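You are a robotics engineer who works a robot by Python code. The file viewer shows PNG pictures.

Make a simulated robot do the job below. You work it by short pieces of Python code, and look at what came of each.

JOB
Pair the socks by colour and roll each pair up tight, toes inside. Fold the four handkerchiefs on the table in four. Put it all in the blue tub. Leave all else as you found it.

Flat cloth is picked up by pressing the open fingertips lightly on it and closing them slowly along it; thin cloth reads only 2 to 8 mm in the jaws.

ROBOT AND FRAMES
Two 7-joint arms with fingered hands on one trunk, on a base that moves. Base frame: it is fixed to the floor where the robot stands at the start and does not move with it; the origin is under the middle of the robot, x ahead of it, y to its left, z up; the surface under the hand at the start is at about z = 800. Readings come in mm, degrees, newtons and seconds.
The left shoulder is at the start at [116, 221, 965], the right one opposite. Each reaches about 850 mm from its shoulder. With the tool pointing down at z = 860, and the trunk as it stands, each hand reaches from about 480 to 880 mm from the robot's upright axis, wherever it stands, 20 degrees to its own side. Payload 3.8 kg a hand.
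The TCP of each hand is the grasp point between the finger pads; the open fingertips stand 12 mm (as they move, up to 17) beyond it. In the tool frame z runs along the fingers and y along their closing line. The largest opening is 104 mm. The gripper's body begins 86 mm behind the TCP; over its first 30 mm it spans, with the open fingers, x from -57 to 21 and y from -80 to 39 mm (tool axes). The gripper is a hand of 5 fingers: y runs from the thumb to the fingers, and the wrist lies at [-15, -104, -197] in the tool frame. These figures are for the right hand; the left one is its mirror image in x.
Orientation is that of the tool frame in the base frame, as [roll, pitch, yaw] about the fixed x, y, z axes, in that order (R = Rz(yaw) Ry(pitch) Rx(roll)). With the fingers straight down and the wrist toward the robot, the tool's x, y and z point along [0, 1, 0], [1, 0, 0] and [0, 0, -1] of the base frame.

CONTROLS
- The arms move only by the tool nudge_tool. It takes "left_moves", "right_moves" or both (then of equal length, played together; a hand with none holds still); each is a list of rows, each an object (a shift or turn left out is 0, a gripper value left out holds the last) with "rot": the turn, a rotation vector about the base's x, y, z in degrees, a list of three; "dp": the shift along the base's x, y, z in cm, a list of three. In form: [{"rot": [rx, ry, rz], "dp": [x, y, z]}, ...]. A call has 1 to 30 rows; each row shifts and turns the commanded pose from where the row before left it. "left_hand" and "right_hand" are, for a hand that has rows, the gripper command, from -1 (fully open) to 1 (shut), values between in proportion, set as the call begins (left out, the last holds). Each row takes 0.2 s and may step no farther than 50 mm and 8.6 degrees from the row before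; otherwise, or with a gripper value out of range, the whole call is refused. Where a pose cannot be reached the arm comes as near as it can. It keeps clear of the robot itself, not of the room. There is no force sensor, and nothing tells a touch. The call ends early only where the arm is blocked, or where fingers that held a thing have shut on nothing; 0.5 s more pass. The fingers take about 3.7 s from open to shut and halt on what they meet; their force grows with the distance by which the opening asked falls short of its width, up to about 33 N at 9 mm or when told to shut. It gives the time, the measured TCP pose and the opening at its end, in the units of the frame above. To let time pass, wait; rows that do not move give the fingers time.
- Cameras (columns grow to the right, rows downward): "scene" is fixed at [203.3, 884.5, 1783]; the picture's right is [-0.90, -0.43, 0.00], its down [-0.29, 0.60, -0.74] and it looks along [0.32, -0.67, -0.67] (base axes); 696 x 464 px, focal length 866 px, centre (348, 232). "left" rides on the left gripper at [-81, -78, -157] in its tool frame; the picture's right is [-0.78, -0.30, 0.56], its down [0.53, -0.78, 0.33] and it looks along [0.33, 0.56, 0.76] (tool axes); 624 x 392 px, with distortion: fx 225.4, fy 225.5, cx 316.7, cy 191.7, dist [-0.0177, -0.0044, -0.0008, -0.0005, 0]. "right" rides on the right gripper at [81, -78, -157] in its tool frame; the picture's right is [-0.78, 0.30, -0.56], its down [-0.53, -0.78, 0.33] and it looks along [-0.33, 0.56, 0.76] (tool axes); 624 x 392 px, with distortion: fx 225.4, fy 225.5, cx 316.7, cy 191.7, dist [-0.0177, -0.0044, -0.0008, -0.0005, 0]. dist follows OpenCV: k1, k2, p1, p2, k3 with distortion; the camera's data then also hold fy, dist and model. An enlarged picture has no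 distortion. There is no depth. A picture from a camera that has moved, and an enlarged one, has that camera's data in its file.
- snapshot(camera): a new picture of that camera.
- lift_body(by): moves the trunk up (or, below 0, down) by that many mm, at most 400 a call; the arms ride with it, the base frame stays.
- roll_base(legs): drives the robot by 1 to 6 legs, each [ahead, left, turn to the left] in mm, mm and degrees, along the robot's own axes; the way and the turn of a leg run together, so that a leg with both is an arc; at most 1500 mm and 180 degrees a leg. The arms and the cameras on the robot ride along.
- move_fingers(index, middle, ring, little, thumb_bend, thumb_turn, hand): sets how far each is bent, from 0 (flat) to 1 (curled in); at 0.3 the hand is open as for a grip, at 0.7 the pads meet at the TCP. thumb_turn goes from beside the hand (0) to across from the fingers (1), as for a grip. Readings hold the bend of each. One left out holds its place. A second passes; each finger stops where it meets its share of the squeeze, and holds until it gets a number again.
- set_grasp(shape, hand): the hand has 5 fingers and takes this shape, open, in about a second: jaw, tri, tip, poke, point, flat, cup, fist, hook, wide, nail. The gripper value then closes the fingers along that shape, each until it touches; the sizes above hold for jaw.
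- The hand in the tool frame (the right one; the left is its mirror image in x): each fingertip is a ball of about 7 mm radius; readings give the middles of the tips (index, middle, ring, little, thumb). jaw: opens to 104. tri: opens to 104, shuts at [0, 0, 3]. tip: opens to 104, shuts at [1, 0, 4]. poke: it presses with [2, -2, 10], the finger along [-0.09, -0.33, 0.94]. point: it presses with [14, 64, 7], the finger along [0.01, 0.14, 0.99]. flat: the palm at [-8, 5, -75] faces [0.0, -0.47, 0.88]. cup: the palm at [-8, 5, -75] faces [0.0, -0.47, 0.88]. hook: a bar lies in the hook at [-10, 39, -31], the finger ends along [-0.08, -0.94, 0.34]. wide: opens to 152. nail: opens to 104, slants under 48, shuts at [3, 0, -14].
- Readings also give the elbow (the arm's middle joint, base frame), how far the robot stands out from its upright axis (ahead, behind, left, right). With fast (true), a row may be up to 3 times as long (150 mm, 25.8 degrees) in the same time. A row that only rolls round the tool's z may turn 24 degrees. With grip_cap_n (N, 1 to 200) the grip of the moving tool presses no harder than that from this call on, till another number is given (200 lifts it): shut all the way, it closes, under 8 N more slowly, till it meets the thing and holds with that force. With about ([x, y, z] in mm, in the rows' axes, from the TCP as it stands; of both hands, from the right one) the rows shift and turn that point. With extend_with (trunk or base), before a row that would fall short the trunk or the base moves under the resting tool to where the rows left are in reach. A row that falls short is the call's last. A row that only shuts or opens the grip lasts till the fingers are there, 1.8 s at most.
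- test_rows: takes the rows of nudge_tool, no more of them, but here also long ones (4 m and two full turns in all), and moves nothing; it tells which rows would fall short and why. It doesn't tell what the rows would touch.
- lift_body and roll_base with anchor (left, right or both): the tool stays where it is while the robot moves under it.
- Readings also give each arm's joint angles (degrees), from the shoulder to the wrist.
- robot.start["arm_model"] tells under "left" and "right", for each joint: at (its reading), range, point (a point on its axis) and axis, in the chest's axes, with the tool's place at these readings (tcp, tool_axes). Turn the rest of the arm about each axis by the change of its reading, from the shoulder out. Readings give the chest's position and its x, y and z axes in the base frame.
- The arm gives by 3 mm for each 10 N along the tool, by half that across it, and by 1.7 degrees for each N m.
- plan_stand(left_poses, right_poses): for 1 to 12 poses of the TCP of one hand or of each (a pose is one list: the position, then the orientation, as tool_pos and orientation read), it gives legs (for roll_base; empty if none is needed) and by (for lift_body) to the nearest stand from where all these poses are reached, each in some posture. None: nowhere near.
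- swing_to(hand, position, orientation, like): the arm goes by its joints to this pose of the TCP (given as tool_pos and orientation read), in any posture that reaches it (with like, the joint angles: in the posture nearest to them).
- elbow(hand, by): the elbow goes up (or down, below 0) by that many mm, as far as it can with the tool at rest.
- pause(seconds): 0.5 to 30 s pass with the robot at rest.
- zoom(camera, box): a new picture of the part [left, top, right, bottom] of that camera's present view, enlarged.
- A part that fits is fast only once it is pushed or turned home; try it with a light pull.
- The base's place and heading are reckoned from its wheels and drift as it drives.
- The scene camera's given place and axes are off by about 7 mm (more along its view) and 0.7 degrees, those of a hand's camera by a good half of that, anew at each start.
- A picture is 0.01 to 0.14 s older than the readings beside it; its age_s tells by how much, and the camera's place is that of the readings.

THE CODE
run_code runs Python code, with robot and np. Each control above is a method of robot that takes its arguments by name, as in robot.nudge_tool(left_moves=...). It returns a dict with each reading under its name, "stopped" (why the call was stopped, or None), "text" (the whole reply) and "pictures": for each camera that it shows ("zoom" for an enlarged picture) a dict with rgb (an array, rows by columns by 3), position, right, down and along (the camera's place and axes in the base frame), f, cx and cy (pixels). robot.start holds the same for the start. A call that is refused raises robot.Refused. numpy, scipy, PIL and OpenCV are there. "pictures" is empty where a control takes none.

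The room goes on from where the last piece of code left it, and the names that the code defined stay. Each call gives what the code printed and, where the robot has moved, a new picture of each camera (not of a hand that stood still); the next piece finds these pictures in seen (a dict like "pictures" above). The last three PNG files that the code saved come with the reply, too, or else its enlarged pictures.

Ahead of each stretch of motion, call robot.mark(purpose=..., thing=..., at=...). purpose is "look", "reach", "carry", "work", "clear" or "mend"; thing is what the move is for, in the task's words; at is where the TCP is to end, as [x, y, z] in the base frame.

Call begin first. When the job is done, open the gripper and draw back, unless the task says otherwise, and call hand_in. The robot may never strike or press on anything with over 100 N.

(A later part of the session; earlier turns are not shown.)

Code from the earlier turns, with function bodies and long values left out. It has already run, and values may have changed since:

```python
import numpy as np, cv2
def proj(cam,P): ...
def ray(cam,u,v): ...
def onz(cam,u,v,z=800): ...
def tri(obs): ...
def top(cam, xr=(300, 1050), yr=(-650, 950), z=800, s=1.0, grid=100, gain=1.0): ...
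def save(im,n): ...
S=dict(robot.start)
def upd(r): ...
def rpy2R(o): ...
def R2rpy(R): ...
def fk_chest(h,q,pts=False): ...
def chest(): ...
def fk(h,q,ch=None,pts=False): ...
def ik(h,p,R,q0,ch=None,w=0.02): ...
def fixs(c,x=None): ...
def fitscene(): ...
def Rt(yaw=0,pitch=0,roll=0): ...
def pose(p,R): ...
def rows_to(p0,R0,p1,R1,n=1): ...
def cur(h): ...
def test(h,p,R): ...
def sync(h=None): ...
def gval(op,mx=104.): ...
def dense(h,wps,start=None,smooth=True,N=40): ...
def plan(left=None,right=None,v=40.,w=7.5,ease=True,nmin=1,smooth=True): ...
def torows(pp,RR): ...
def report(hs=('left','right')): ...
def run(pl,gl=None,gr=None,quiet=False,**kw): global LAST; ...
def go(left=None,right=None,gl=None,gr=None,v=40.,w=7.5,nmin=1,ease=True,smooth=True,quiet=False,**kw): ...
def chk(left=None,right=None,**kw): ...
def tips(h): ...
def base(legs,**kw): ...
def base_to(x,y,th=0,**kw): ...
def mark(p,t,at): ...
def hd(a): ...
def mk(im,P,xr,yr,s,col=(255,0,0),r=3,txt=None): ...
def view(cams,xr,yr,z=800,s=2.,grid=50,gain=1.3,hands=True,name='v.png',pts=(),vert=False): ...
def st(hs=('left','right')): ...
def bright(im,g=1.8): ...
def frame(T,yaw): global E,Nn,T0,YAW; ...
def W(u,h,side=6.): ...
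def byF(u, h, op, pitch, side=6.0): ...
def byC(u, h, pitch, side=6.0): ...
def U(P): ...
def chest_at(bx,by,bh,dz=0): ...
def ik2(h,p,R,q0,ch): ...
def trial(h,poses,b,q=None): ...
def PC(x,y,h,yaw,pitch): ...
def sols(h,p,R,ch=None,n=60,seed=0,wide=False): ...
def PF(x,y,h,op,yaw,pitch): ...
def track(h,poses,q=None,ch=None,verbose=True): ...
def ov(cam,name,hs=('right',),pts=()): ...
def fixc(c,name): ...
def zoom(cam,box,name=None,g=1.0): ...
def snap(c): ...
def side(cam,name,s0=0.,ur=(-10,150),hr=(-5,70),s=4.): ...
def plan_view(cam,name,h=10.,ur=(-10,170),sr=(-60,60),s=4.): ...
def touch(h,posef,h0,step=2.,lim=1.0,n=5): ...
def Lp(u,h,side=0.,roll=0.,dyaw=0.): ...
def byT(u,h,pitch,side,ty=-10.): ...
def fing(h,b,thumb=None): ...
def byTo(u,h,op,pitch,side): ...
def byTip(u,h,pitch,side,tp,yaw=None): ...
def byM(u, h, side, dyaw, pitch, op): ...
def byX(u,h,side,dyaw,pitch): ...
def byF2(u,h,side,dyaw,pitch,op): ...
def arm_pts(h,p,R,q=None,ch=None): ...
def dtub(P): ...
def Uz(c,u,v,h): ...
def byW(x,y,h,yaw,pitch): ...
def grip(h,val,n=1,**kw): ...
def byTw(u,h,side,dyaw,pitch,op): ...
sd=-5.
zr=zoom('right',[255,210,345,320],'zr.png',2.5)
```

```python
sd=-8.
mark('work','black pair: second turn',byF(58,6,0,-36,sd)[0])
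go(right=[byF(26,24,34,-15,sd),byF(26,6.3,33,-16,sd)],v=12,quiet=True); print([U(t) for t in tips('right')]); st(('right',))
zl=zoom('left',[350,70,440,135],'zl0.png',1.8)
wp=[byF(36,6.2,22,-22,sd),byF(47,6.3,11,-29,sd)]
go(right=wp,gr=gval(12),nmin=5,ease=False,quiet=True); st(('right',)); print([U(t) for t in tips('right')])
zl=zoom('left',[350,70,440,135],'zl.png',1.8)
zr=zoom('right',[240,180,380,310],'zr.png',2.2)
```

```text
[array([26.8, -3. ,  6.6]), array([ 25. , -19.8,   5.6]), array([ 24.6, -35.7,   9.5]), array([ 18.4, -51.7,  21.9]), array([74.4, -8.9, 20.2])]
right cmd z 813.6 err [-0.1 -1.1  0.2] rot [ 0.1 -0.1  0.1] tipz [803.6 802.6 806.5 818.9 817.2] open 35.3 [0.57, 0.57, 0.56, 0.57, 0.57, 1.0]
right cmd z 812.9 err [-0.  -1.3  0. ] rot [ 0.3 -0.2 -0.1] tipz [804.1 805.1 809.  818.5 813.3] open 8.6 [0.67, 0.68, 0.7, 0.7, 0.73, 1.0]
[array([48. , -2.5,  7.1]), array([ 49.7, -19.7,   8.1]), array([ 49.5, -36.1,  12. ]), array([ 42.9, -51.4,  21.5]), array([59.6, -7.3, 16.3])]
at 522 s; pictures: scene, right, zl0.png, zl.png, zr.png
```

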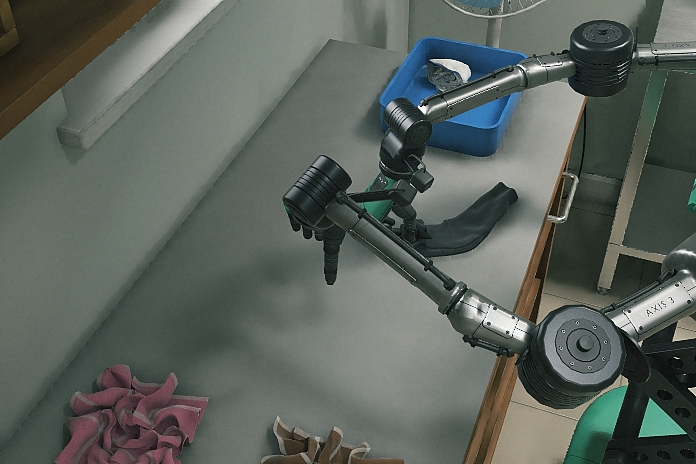

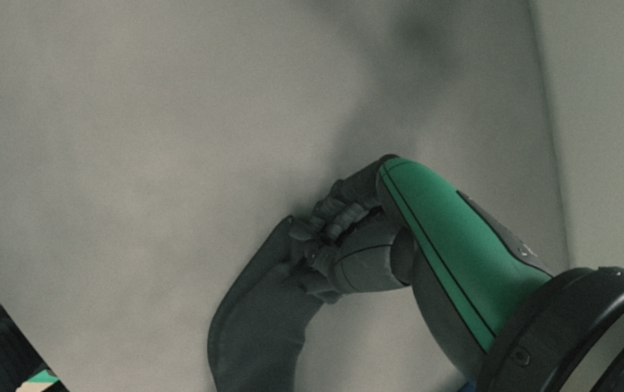

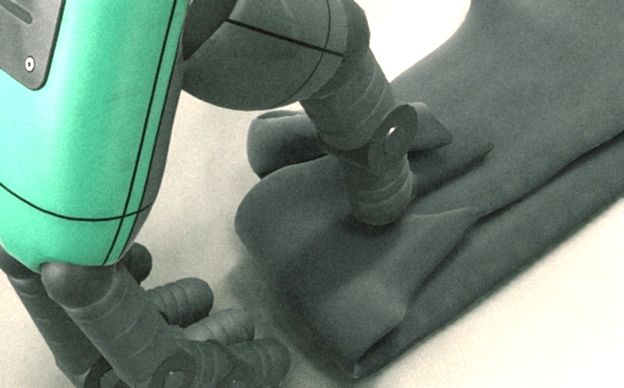

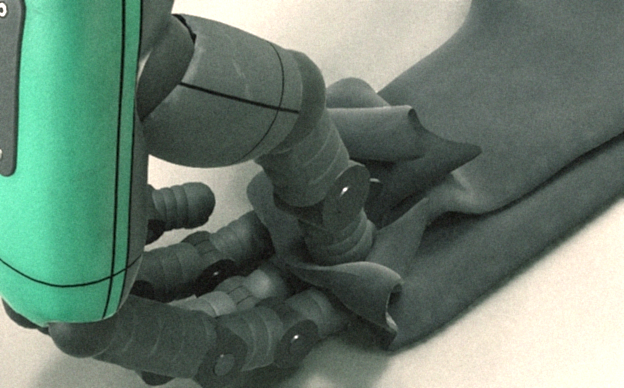

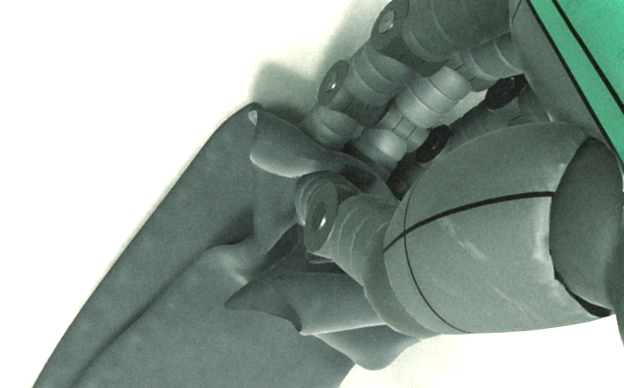

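```python
go(right=[byF(55,6.5,0,-34,sd)],gr=1.0,nmin=4,ease=False,quiet=True); print([U(t) for t in tips('right')],S['right_opening'])
Rw=[byX(70,30,-9,0,-6),byX(90,44,-10,0,20),byX(112,38,-11,0,42)]
if chk(None,Rw): go(right=Rw,v=10,w=7,quiet=True)
st(('right',)); print([U(t) for t in tips('right')])
zr=zoom('right',[230,190,370,320],'zr.png',2.3)
z=zoom('scene',[395,195,485,265],'z.png',1.8)
zl=zoom('left',[365,55,455,120],'zl.png',1.8)
```

```text
[array([51.8, -2.7,  7.5]), array([ 53.2, -21.4,   8.2]), array([ 54.8, -35.5,  14.3]), array([ 47.2, -51.1,  23.9]), array([60.7, -8.1, 17.1])] 2.2
12 rows: every row is in reach
right fingertips at the last pose, as now bent (base frame): [[551.0, -141.0, 841.0], [561.0, -156.0, 840.0], [566.0, -172.0, 840.0], [570.0, -188.0, 850.0], [545.0, -153.0, 835.0]]
right cmd z 838.0 err [-1.  -0.9 -0.4] rot [-0.1  0.2 -0. ] tipz [840.6 840.2 839.9 849.9 837.2] open 1.8 [0.66, 0.69, 0.71, 0.71, 0.73, 1.0]
[array([104.7,  -4.3,  43.6]), array([107.2, -23.1,  43.2]), array([114.1, -37.5,  42.9]), array([120.2, -53.5,  52.9]), array([116.8,  -9.7,  40.2])]
at 526 s; pictures: scene, right, zr.png, z.png, zl.png
```

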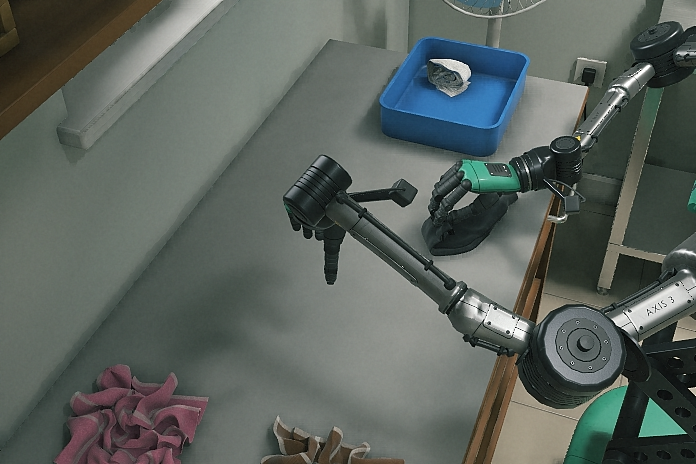

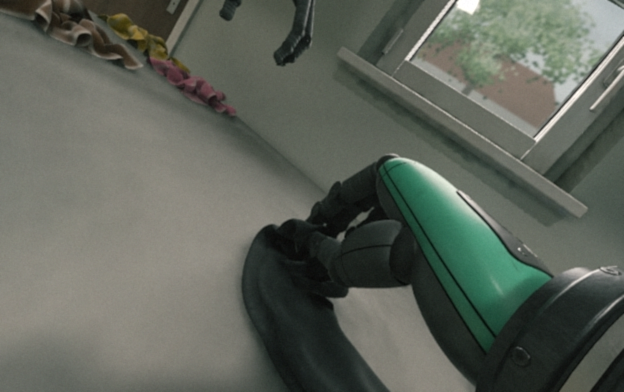

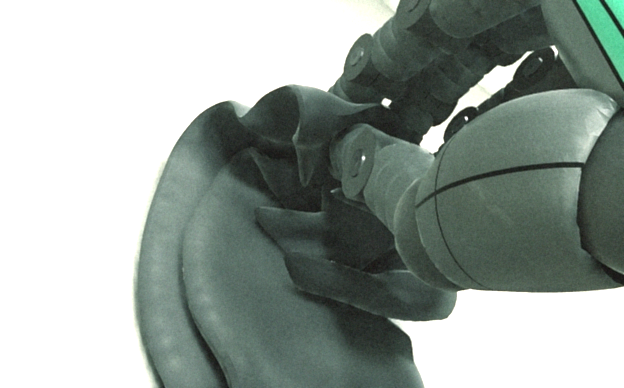

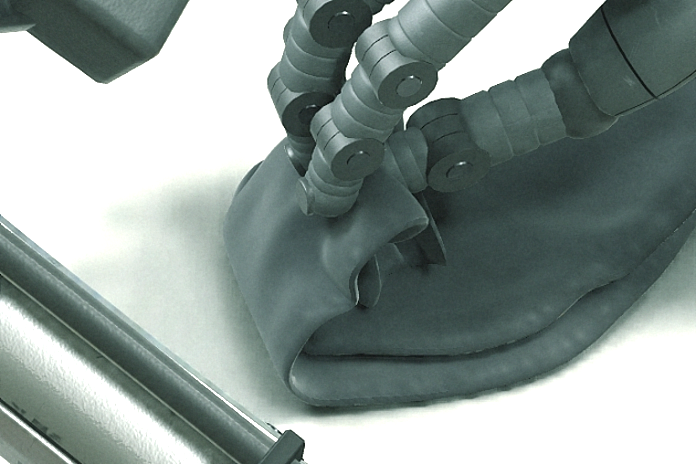

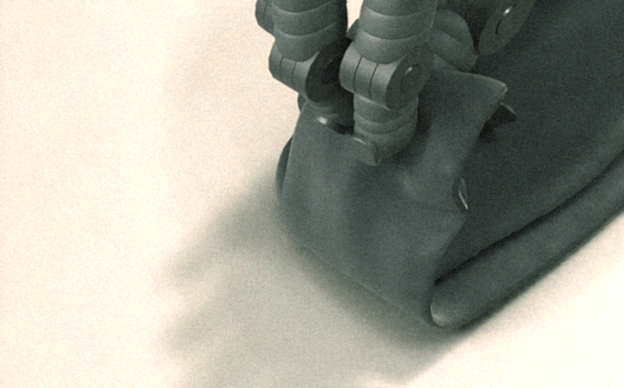

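```python
sd=-10.
mark('work','black pair: lay the second turn down',byF(103,22,30,-16,sd)[0])
go(right=[byF(102,39,0,26,sd),byF(99,36,0,8,sd)],v=8,w=7,quiet=True)
go(right=[byF(98,35,14,-4,sd),byF(98,34,30,-12,sd)],gr=gval(31),nmin=5,ease=False,quiet=True); print([U(t) for t in tips('right')])
z=zoom('scene',[395,195,485,265],'z0.png',1.8)
go(right=[byF(101,27,30,-16,sd),byF(102,20,30,-20,sd)],v=5,quiet=True); print([U(t) for t in tips('right')])
z=zoom('scene',[395,195,485,265],'z.png',1.8)
zr=zoom('right',[230,170,380,310],'zr.png',2.2)
```

```text
[array([98.6, -4.9, 33.5]), array([ 97.9, -21.6,  33.7]), array([ 96.4, -39.3,  36.9]), array([ 93.1, -52.1,  48.4]), array([143.7, -10.9,  44.4])]
[array([102.9,  -5. ,  19.8]), array([102.2, -21.7,  19.9]), array([100.2, -39.4,  22.8]), array([ 95.4, -52.2,  33.7]), array([146. , -10.9,  36.8])]
at 531 s; pictures: scene, right, z0.png, z.png, zr.png
```

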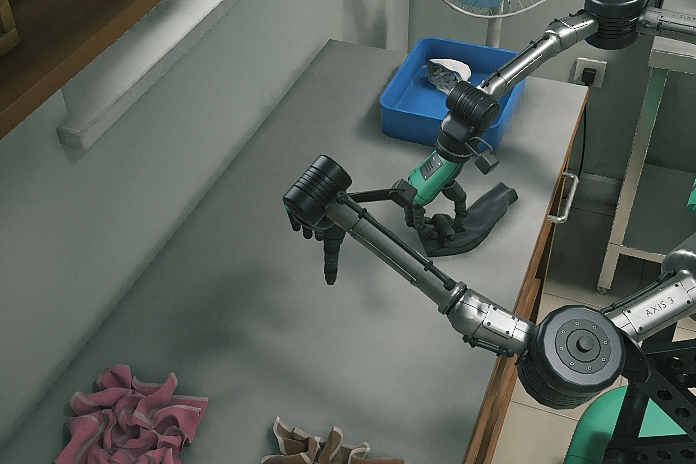

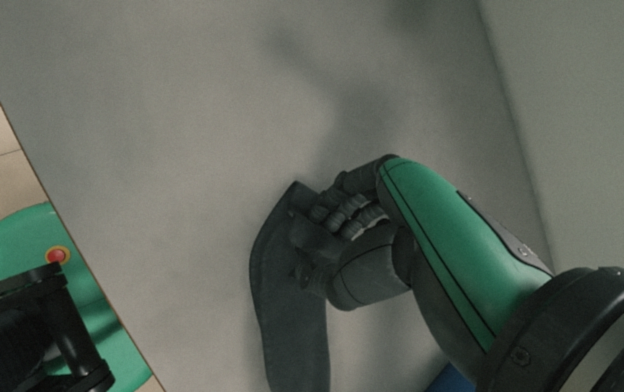

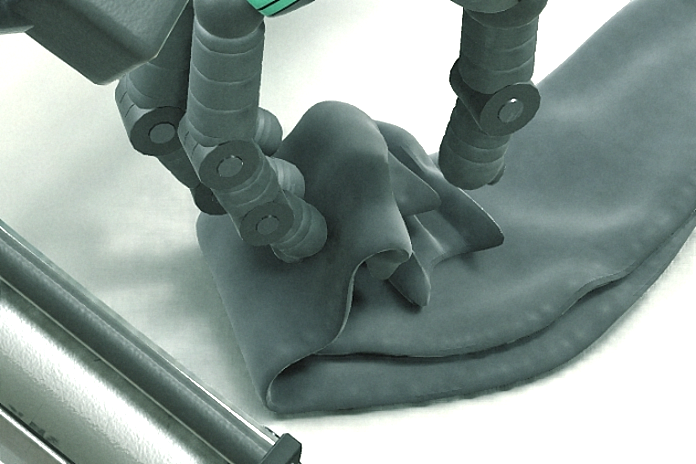

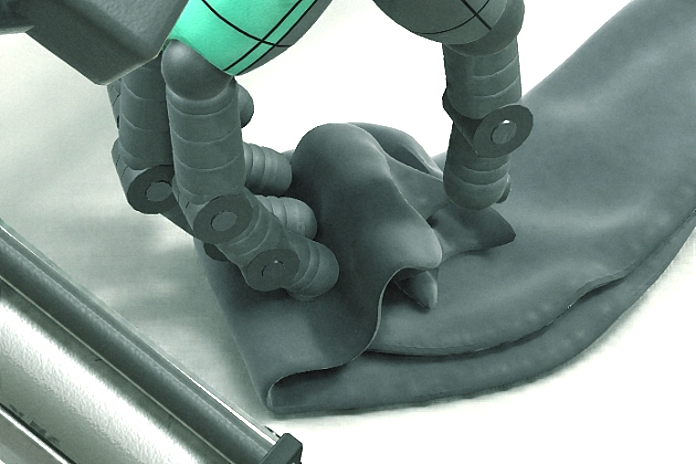

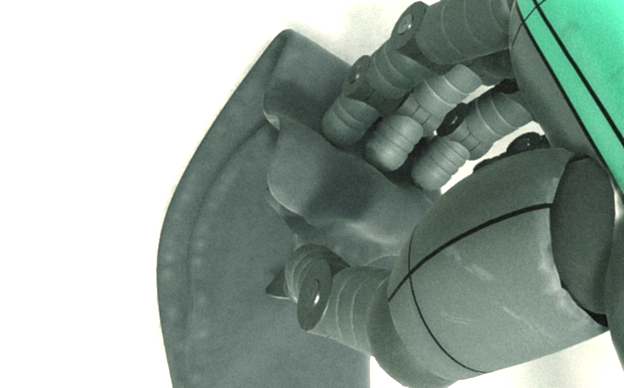

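```python
mark('work','black pair: tuck the toes under the core',byF(102,20,30,-16,sd)[0])
go(right=[byF(102,20,30,-15,sd)],quiet=True)
r=upd(robot.move_fingers(thumb_bend=0.77,hand='right')); print([U(t) for t in tips('right')],S['right_bend'],S['right_fingertips'])
z=zoom('scene',[395,195,485,265],'z.png',1.8)
zr=zoom('right',[230,170,380,310],'zr.png',2.2)
zl=zoom('left',[365,55,455,120],'zl.png',1.8)
```

```text
[array([102.3,  -4.9,  19.6]), array([102.4, -21.7,  18.8]), array([100. , -39.3,  22.6]), array([ 96.1, -52.2,  33.8]), array([118.6,  -6.6,  30.1])] [0.58, 0.58, 0.58, 0.58, 0.77, 1.0] [[5.9, 22.2, 4.0], [-10.9, 22.3, 4.7], [-28.5, 23.6, 0.4], [-41.4, 24.4, -11.5], [4.3, 3.7, -1.9]]
at 532 s; pictures: scene, right, z.png, zr.png, zl.png
```

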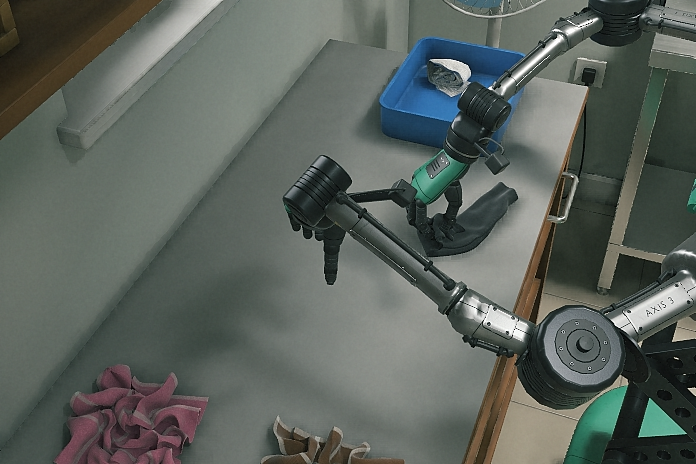

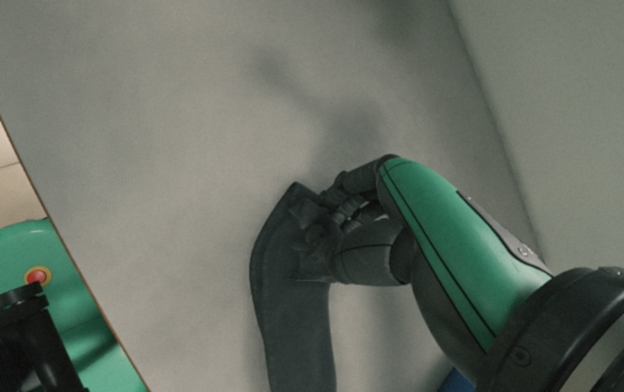

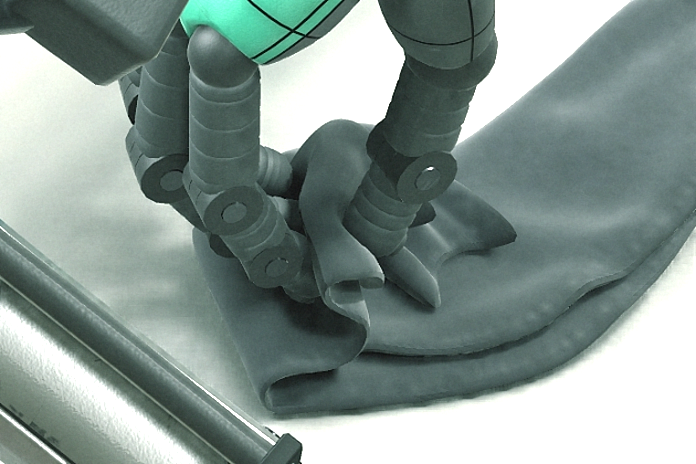

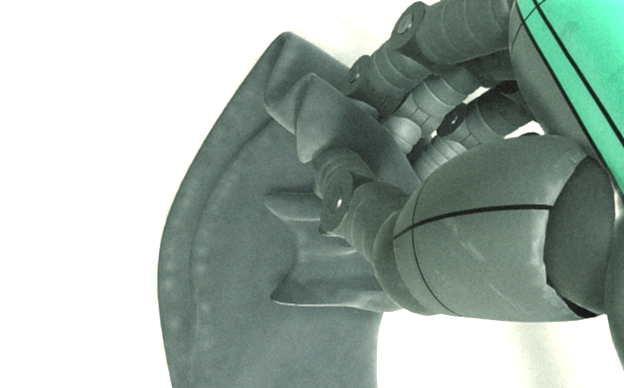

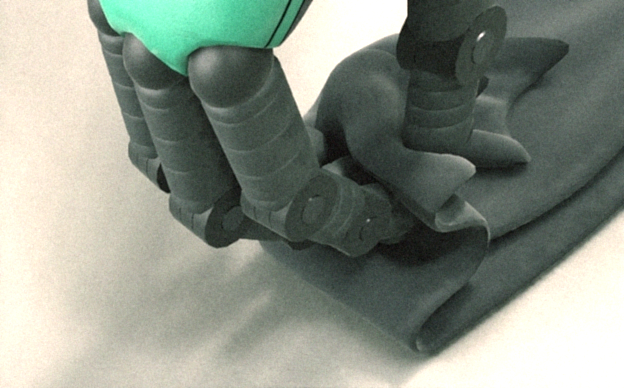

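```python
tp=np.array(S['right_fingertips'][4]); sd=-10.
mark('work','black pair: third turn',byF(64,6.2,40,-14,sd)[0])
go(right=[byTip(118,27,6,sd,tp),byTip(118,22,32,sd,tp)],w=7.5,quiet=True); print([U(t) for t in tips('right')])
go(right=[byTo(118,20,20,30,sd),byTo(118,20,40,22,sd)],gr=gval(41),nmin=8,ease=False,quiet=True); print([U(t) for t in tips('right')],S['right_opening'])
z=zoom('scene',[395,195,485,265],'z0.png',1.8)
go(right=[byTo(118,20,40,4,sd),byF(64,6.3,40,-14,sd)],w=7,quiet=True); print([U(t) for t in tips('right')]); st(('right',))
zl=zoom('left',[360,60,450,125],'zl.png',1.8)
zr=zoom('right',[230,170,380,330],'zr.png',2.2)
```

```text
[array([99.7, -4.8, 26.9]), array([ 99.7, -21.6,  26.3]), array([100.8, -39.2,  30.6]), array([106.5, -52.1,  41.2]), array([118. ,  -6.2,  22.8])]
[array([67. , -5.1, 40.4]), array([ 66.7, -21.7,  40.5]), array([ 68. , -39.1,  44.7]), array([ 70.4, -52.3,  56.3]), array([119.6, -10.5,  19.9])] 41.9
[array([64.4, -5.1,  6.1]), array([ 64.1, -21.7,   6. ]), array([ 62.7, -39.1,  10.2]), array([ 57.9, -52.3,  21. ]), array([119.1, -10.4,  20.4])]
right cmd z 813.7 err [-0.3 -0.9  0.2] rot [-0.   0.  -0.1] tipz [803.1 803.  807.2 818.  817.4] open 42.0 [0.54, 0.54, 0.54, 0.54, 0.54, 1.0]
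at 539 s; pictures: scene, right, z0.png, zl.png, zr.png
```

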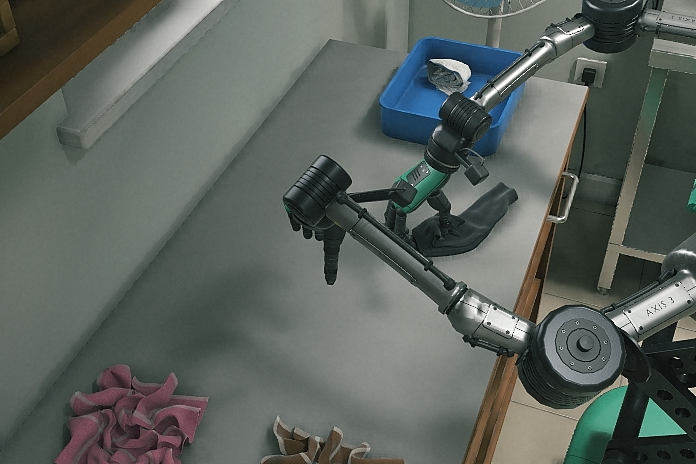

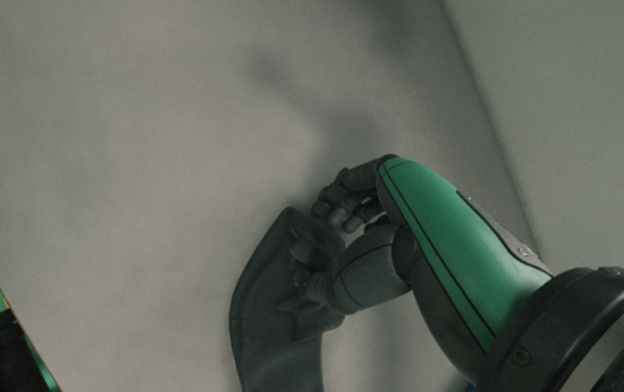

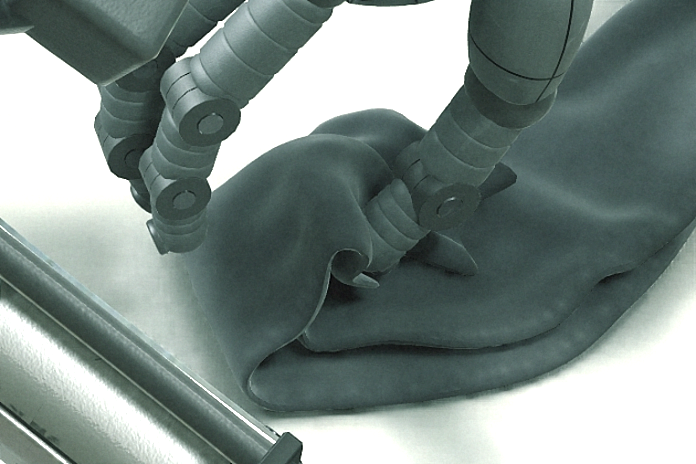

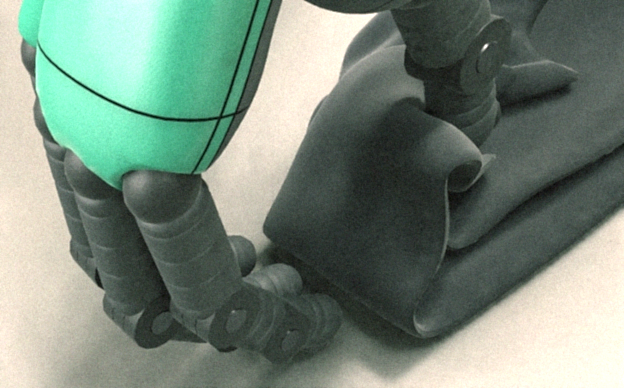

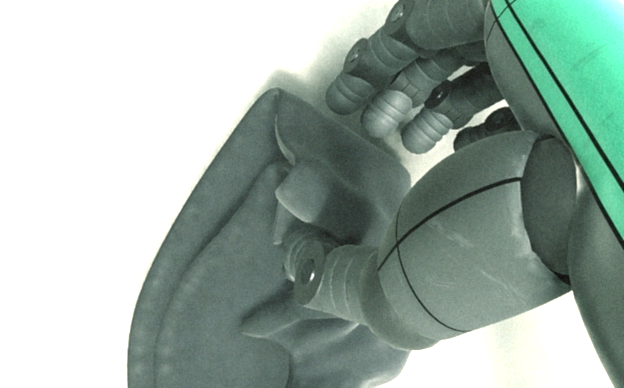

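```python
z=zoom('scene',[395,170,535,270],None,1.8)
T=tips('right'); 
zs={**z,'position':z['position']+np.array([0.5,-5.5,0])}
cr=snap('right')
xr,yr=(450,620),(-340,-80)
a=top(zs,xr,yr,808,3,20,1.7); b=top(cr,xr,yr,808,3,20,2.0)
for im in (a,b):
    for t in T: mk(im,t,xr,yr,3,r=21)
save(np.concatenate([a,b],0),'v.png'); print(np.round(T))
```

```text
[[ 583. -116.  803.]
 [ 594. -129.  803.]
 [ 606. -141.  807.]
 [ 618. -149.  818.]
 [ 544. -154.  817.]]
at 539 s; pictures: v.png
```

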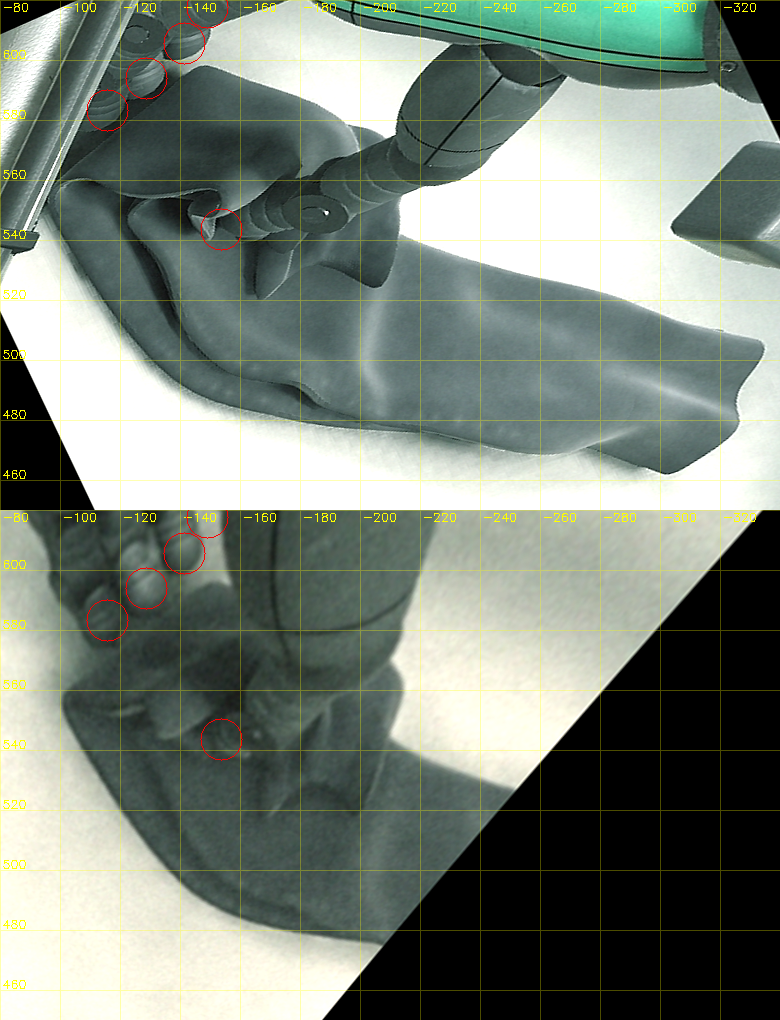

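```python
wp=[byF(76,6.2,28,-17,sd),byF(89,6.2,14,-24,sd),byF(101,6.3,0,-31,sd),byF(101.5,6.3,0,-34,sd)]
go(right=wp,gr=gval(2),nmin=8,ease=False,quiet=True); st(('right',)); print([U(t) for t in tips('right')])
zl=zoom('left',[370,55,460,120],'zl0.png',1.8)
Rw=[byW(543,-155,32,41,-6),byW(534,-169,46,51,20),byW(523,-186,42,62,42)]
if chk(None,Rw): go(right=Rw,v=10,w=7,quiet=True)
st(('right',))
zr=zoom('right',[220,180,380,330],'zr.png',2.2)
z=zoom('scene',[420,180,520,260],'z.png',1.7)
```

```text
right cmd z 810.5 err [-0.2 -1.2 -0. ] rot [ 0.2  0.2 -0.1] tipz [804.4 804.6 810.5 818.9 815. ] open 0.0 [0.7, 0.7, 0.71, 0.72, 0.69, 1.0]
[array([104.9,  -3.9,   7.4]), array([104.8, -21. ,   7.6]), array([105.7, -38.6,  13.5]), array([ 97. , -53.2,  21.9]), array([120.2, -11. ,  18. ])]
12 rows: every row is in reach
right fingertips at the last pose, as now bent (base frame): [[519.0, -182.0, 841.0], [531.0, -187.0, 842.0], [546.0, -203.0, 841.0], [556.0, -215.0, 852.0], [518.0, -194.0, 830.0]]
right cmd z 842.0 err [-0.9 -2.   0.2] rot [-0.2  0.   0.2] tipz [842.2 843.2 842.6 853.2 833.8] open 0.0 [0.67, 0.69, 0.72, 0.72, 0.68, 1.0]
at 545 s; pictures: scene, right, zl0.png, zr.png, z.png
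```

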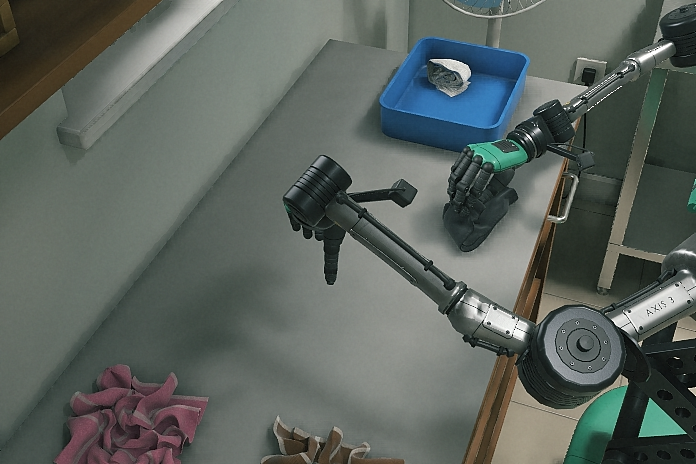

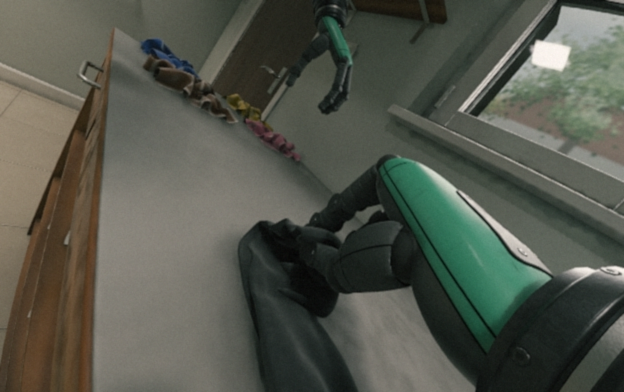

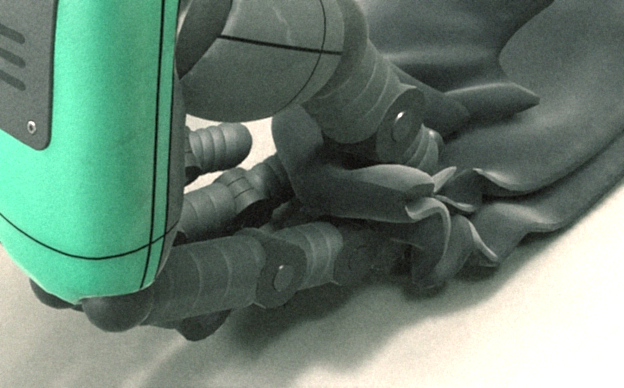

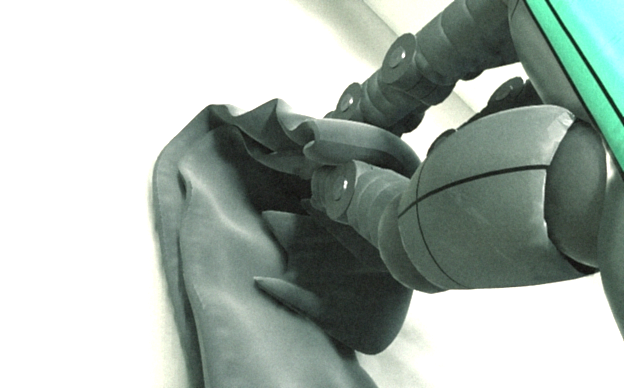

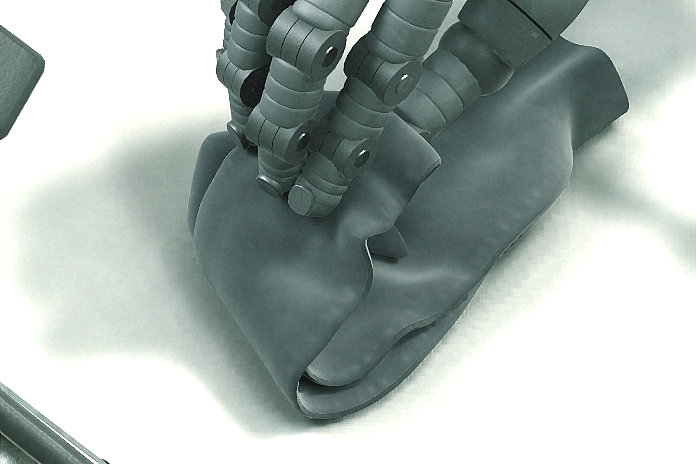

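```python
frame([523,-186],62.); sd=0.
mark('work','black pair: lay the third turn down',byF(-4,26,34,-16,sd)[0])
go(right=[byF(-8,43,0,26,sd),byF(-10,41,0,8,sd)],v=8,w=7,quiet=True)
go(right=[byF(-10,40,16,-4,sd),byF(-10,39,34,-12,sd)],gr=gval(35),nmin=6,ease=False,quiet=True); print([U(t) for t in tips('right')])
z=zoom('scene',[420,180,520,260],'z0.png',1.7)
go(right=[byF(-5,33,34,-15,sd),byF(-3,27,34,-18,sd)],v=5,quiet=True); print([U(t) for t in tips('right')])
z=zoom('scene',[420,180,520,260],'z.png',1.7)
zr=zoom('right',[220,160,380,330],'zr.png',2.2)
```

```text
[array([-9.9,  6.9, 38.1]), array([-10.7, -10.4,  38.6]), array([-10.8, -28.1,  41.8]), array([-15.5, -43.4,  54.7]), array([39.4, -0. , 49.9])]
[array([-2.5,  6.5, 26.2]), array([ -3.4, -10.8,  26.7]), array([ -3.8, -28.4,  30. ]), array([ -9.7, -43.7,  42.5]), array([45.4, -0.3, 43. ])]
at 551 s; pictures: scene, right, z0.png, z.png, zr.png
```

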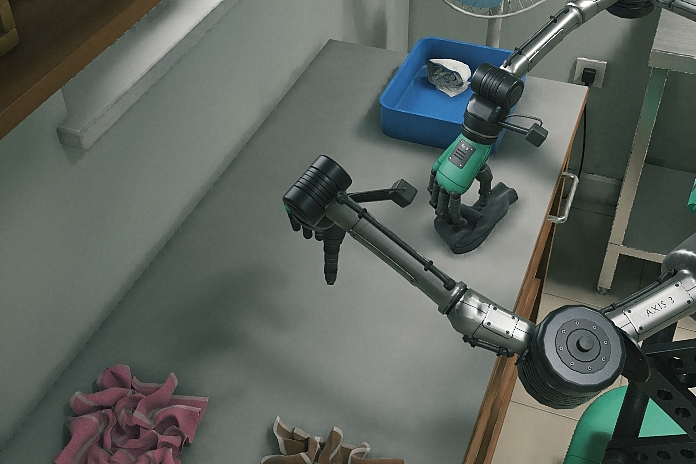

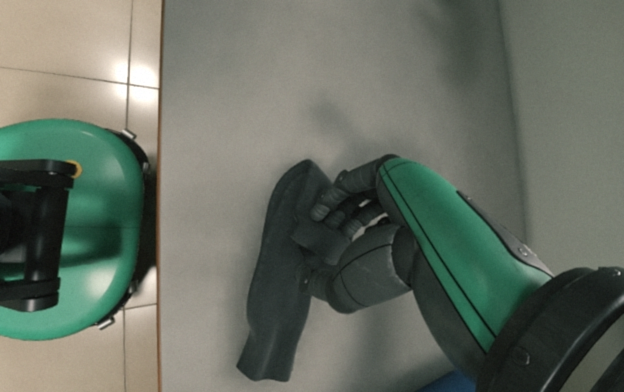

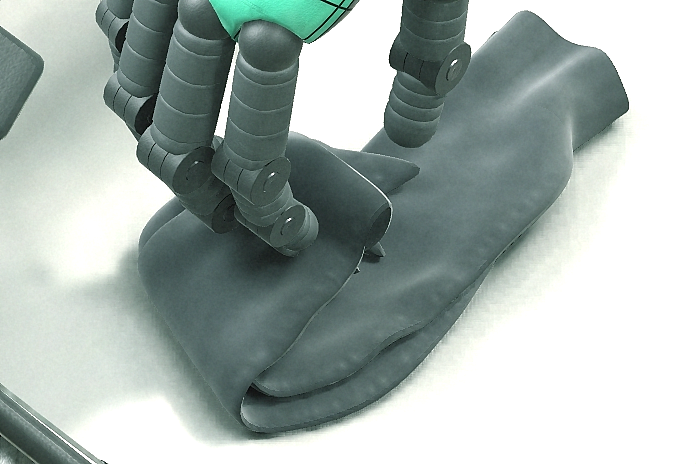

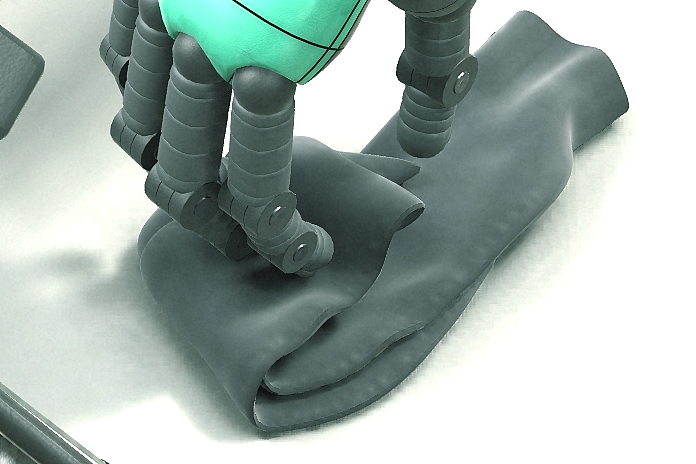

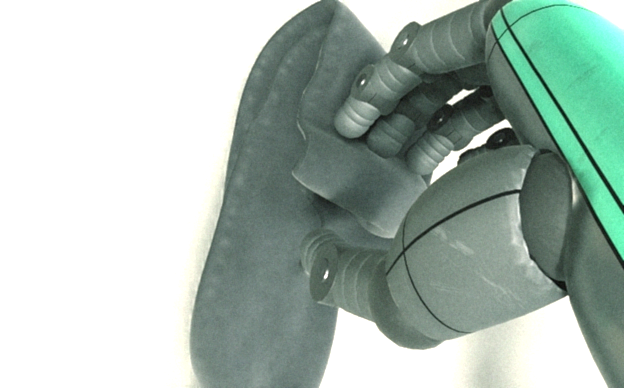

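```python
zr=zoom('right',[220,130,390,392],'zr.png',2.2)
xr,yr=(450,620),(-340,-80)
a=top(zr,xr,yr,806,3,20,2.1); b=top(zr,xr,yr,826,3,20,2.1)
for im in (a,b):
    for t in tips('right'): mk(im,t,xr,yr,3,r=21)
save(np.concatenate([a,b],0),'v.png')
zl=zoom('left',[375,45,455,110],'zl.png',2.0)
```

```text
at 551 s; pictures: zr.png, v.png, zl.png
```

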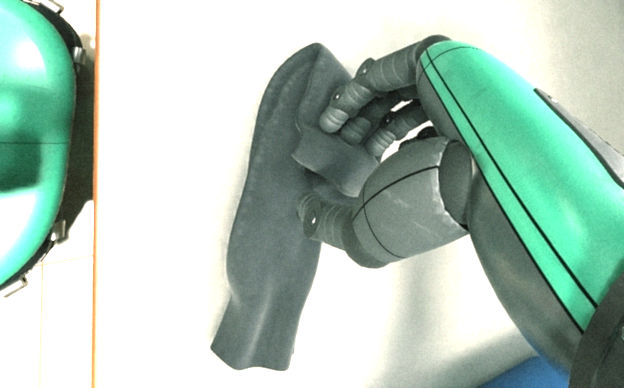

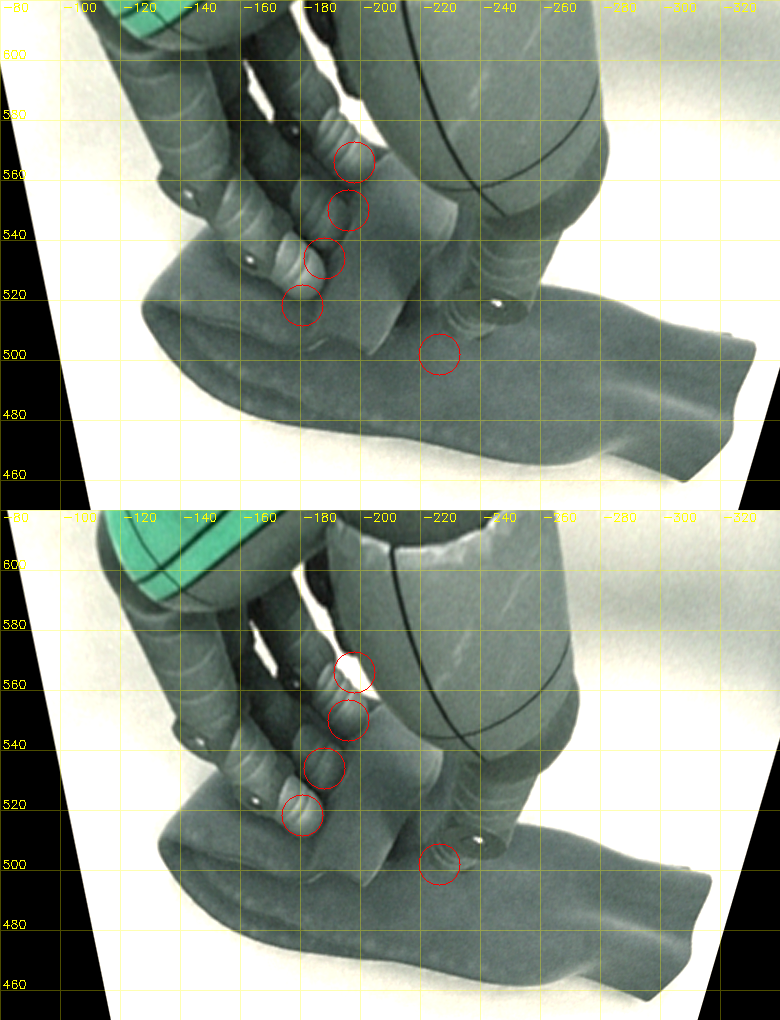

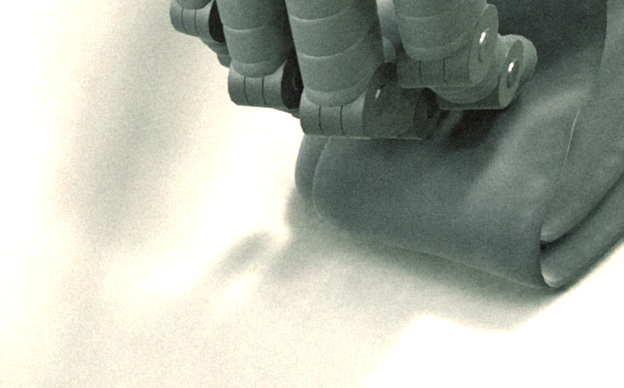

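```python
mark('work','black pair: tighten the core',byF(-45,29,34,-2,-8)[0])
go(right=[byF(-3,27,34,0,sd)],w=7,quiet=True); print([U(t) for t in tips('right')])
r=upd(robot.move_fingers(thumb_bend=0.72,hand='right')); print([U(t) for t in tips('right')],S['right_bend'])
z=zoom('scene',[410,180,510,260],'z0.png',1.7)
go(right=[byF2(-22,29,-4,-4,2,34),byF2(-42,29,-8,-8,4,34)],v=8,quiet=True); print([U(t) for t in tips('right')])
z=zoom('scene',[410,180,510,260],'z.png',1.7)
zr=zoom('right',[220,160,380,330],'zr.png',2.2)
```

```text
[array([-2.7,  6.9, 26.3]), array([ -3.5, -10.4,  27. ]), array([ -2.9, -28.1,  30.2]), array([ -4.7, -43.4,  43.8]), array([48. ,  0. , 27.6])]
[array([-2.8,  6.6, 26.3]), array([ -3.5, -10.7,  27. ]), array([ -2.9, -28.4,  30.2]), array([ -4.8, -43.7,  43.8]), array([26.9,  2. , 28.8])] [0.57, 0.56, 0.57, 0.57, 0.71, 1.0]
[array([-42.5,  -1.5,  28.1]), array([-40.8, -18.7,  28.8]), array([-37.5, -36.2,  31.9]), array([-36.3, -51.5,  45.5]), array([-12.4,  -2. ,  28.6])]
at 555 s; pictures: scene, right, z0.png, z.png, zr.png
```

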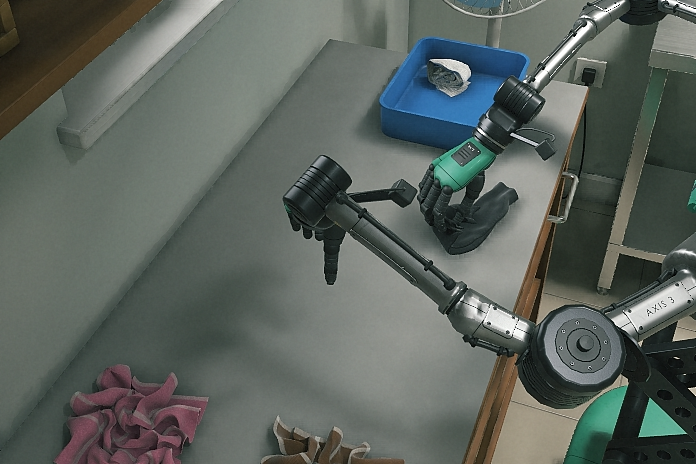

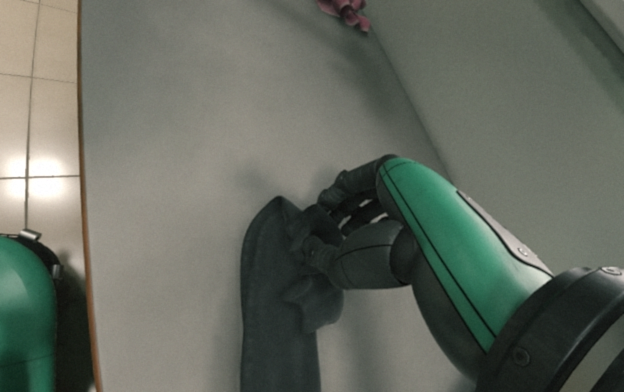

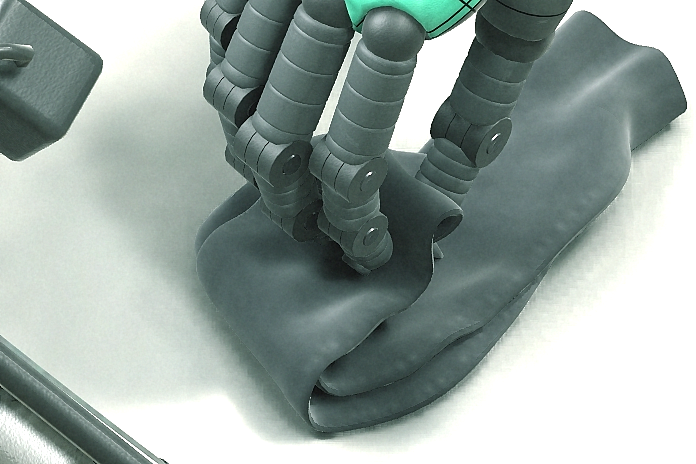

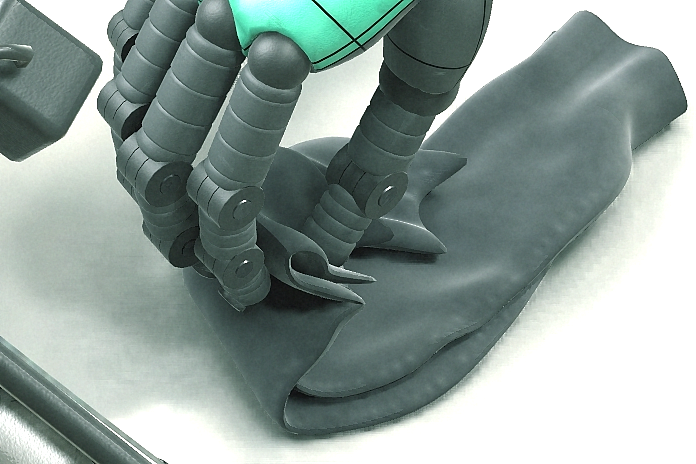

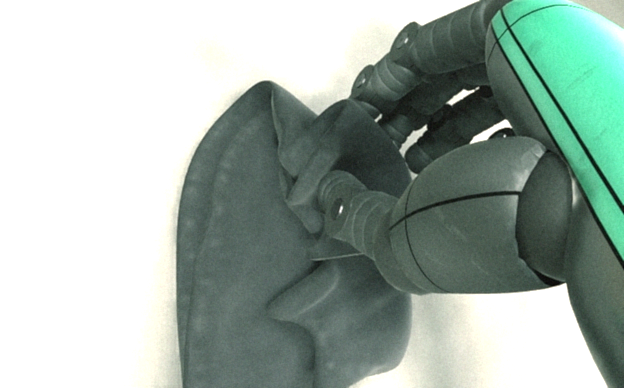

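```python
mark('mend','black pair: free the toes',byF2(-10,62,-14,-4,0,44)[0])
go(right=[byF2(-44,42,-8,-8,2,34),byF2(-34,62,-10,-6,0,40),byF2(-8,64,-14,-4,0,44)],gr=gval(44),v=12,nmin=7,quiet=True); print([U(t) for t in tips('right')])
z=zoom('scene',[410,180,510,260],'z.png',1.7)
zr=zoom('right',[200,150,380,350],'zr.png',2.2)
xr,yr=(450,620),(-300,-80)
a=top(zr,xr,yr,818,4,20,2.1)
for t in tips('right'): mk(a,t,xr,yr,4,r=28)
save(a,'v.png')
```

```text
[array([-7.6, -7.8, 63.2]), array([ -5.4, -25.5,  63.1]), array([ -5.9, -42.5,  67.6]), array([ -5.1, -56.1,  80.3]), array([52.2, -9.3, 64.1])]
at 557 s; pictures: scene, right, z.png, zr.png, v.png
```

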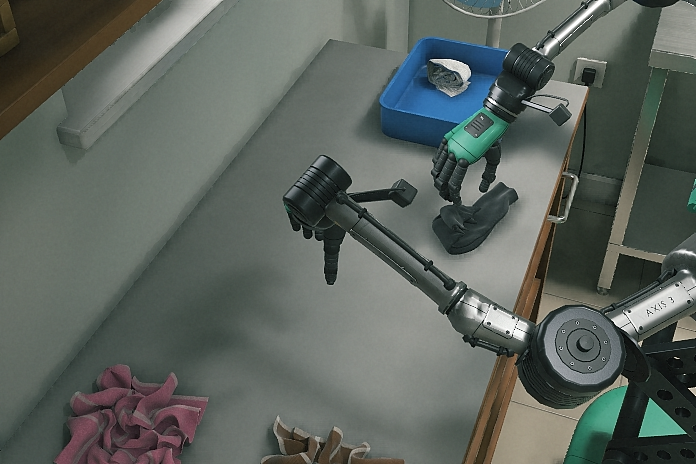

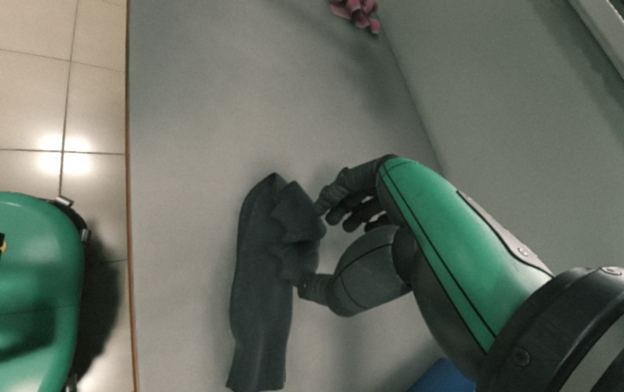

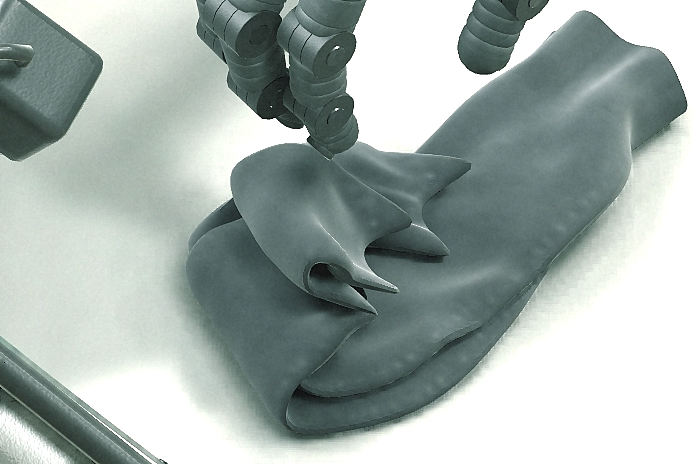

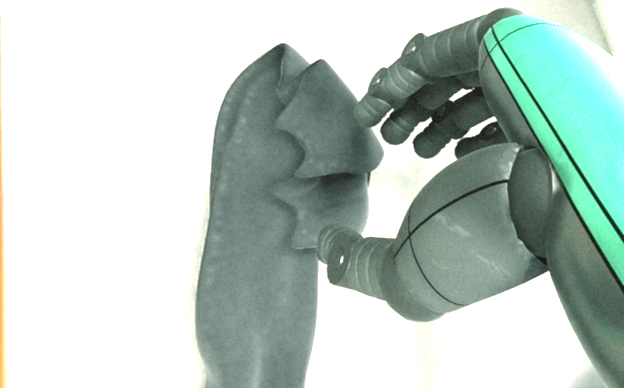

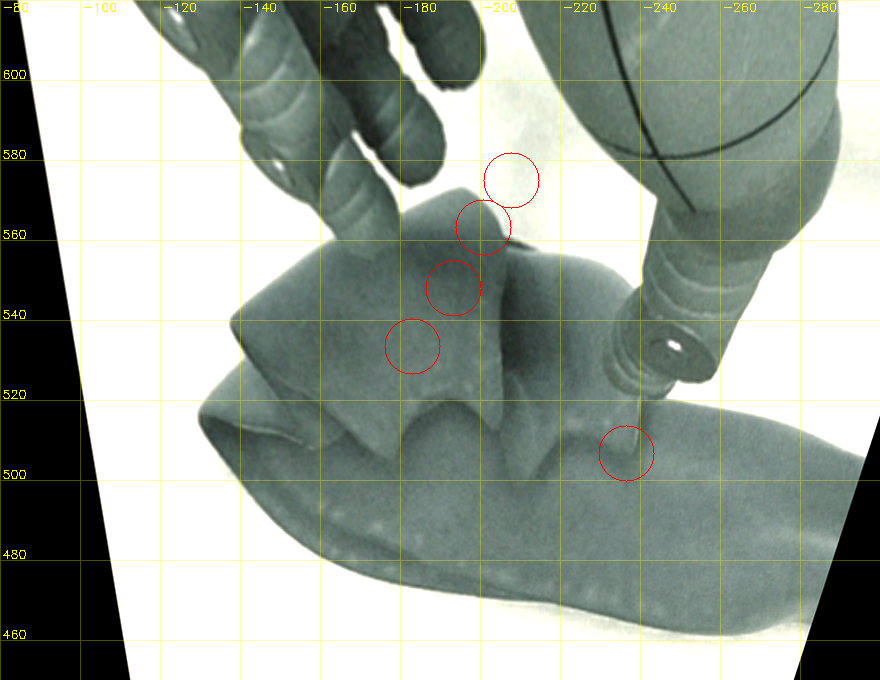

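```python
mark('mend','black pair: take both cuffs',[484,-300,807])
Rw=[([500,-260,875],Rt(22,0)),([484,-298,850],Rt(-12,0))]
if chk(None,Rw): go(right=Rw,gr=gval(80),v=30,quiet=True)
zr=zoom('right',[180,130,420,380],None,2.0)
xr,yr=(410,560),(-360,-200)
a=top(zr,xr,yr,806,4,20,2.0)
for T in tips('right'): mk(a,T,xr,yr,4,r=28)
save(a,'v.png')
```

```text
11 rows: every row is in reach
right fingertips at the last pose, as now bent (base frame): [[513.0, -300.0, 846.0], [510.0, -316.0, 846.0], [507.0, -333.0, 850.0], [505.0, -347.0, 863.0], [454.0, -293.0, 847.0]]
at 560 s; pictures: scene, right, v.png
```

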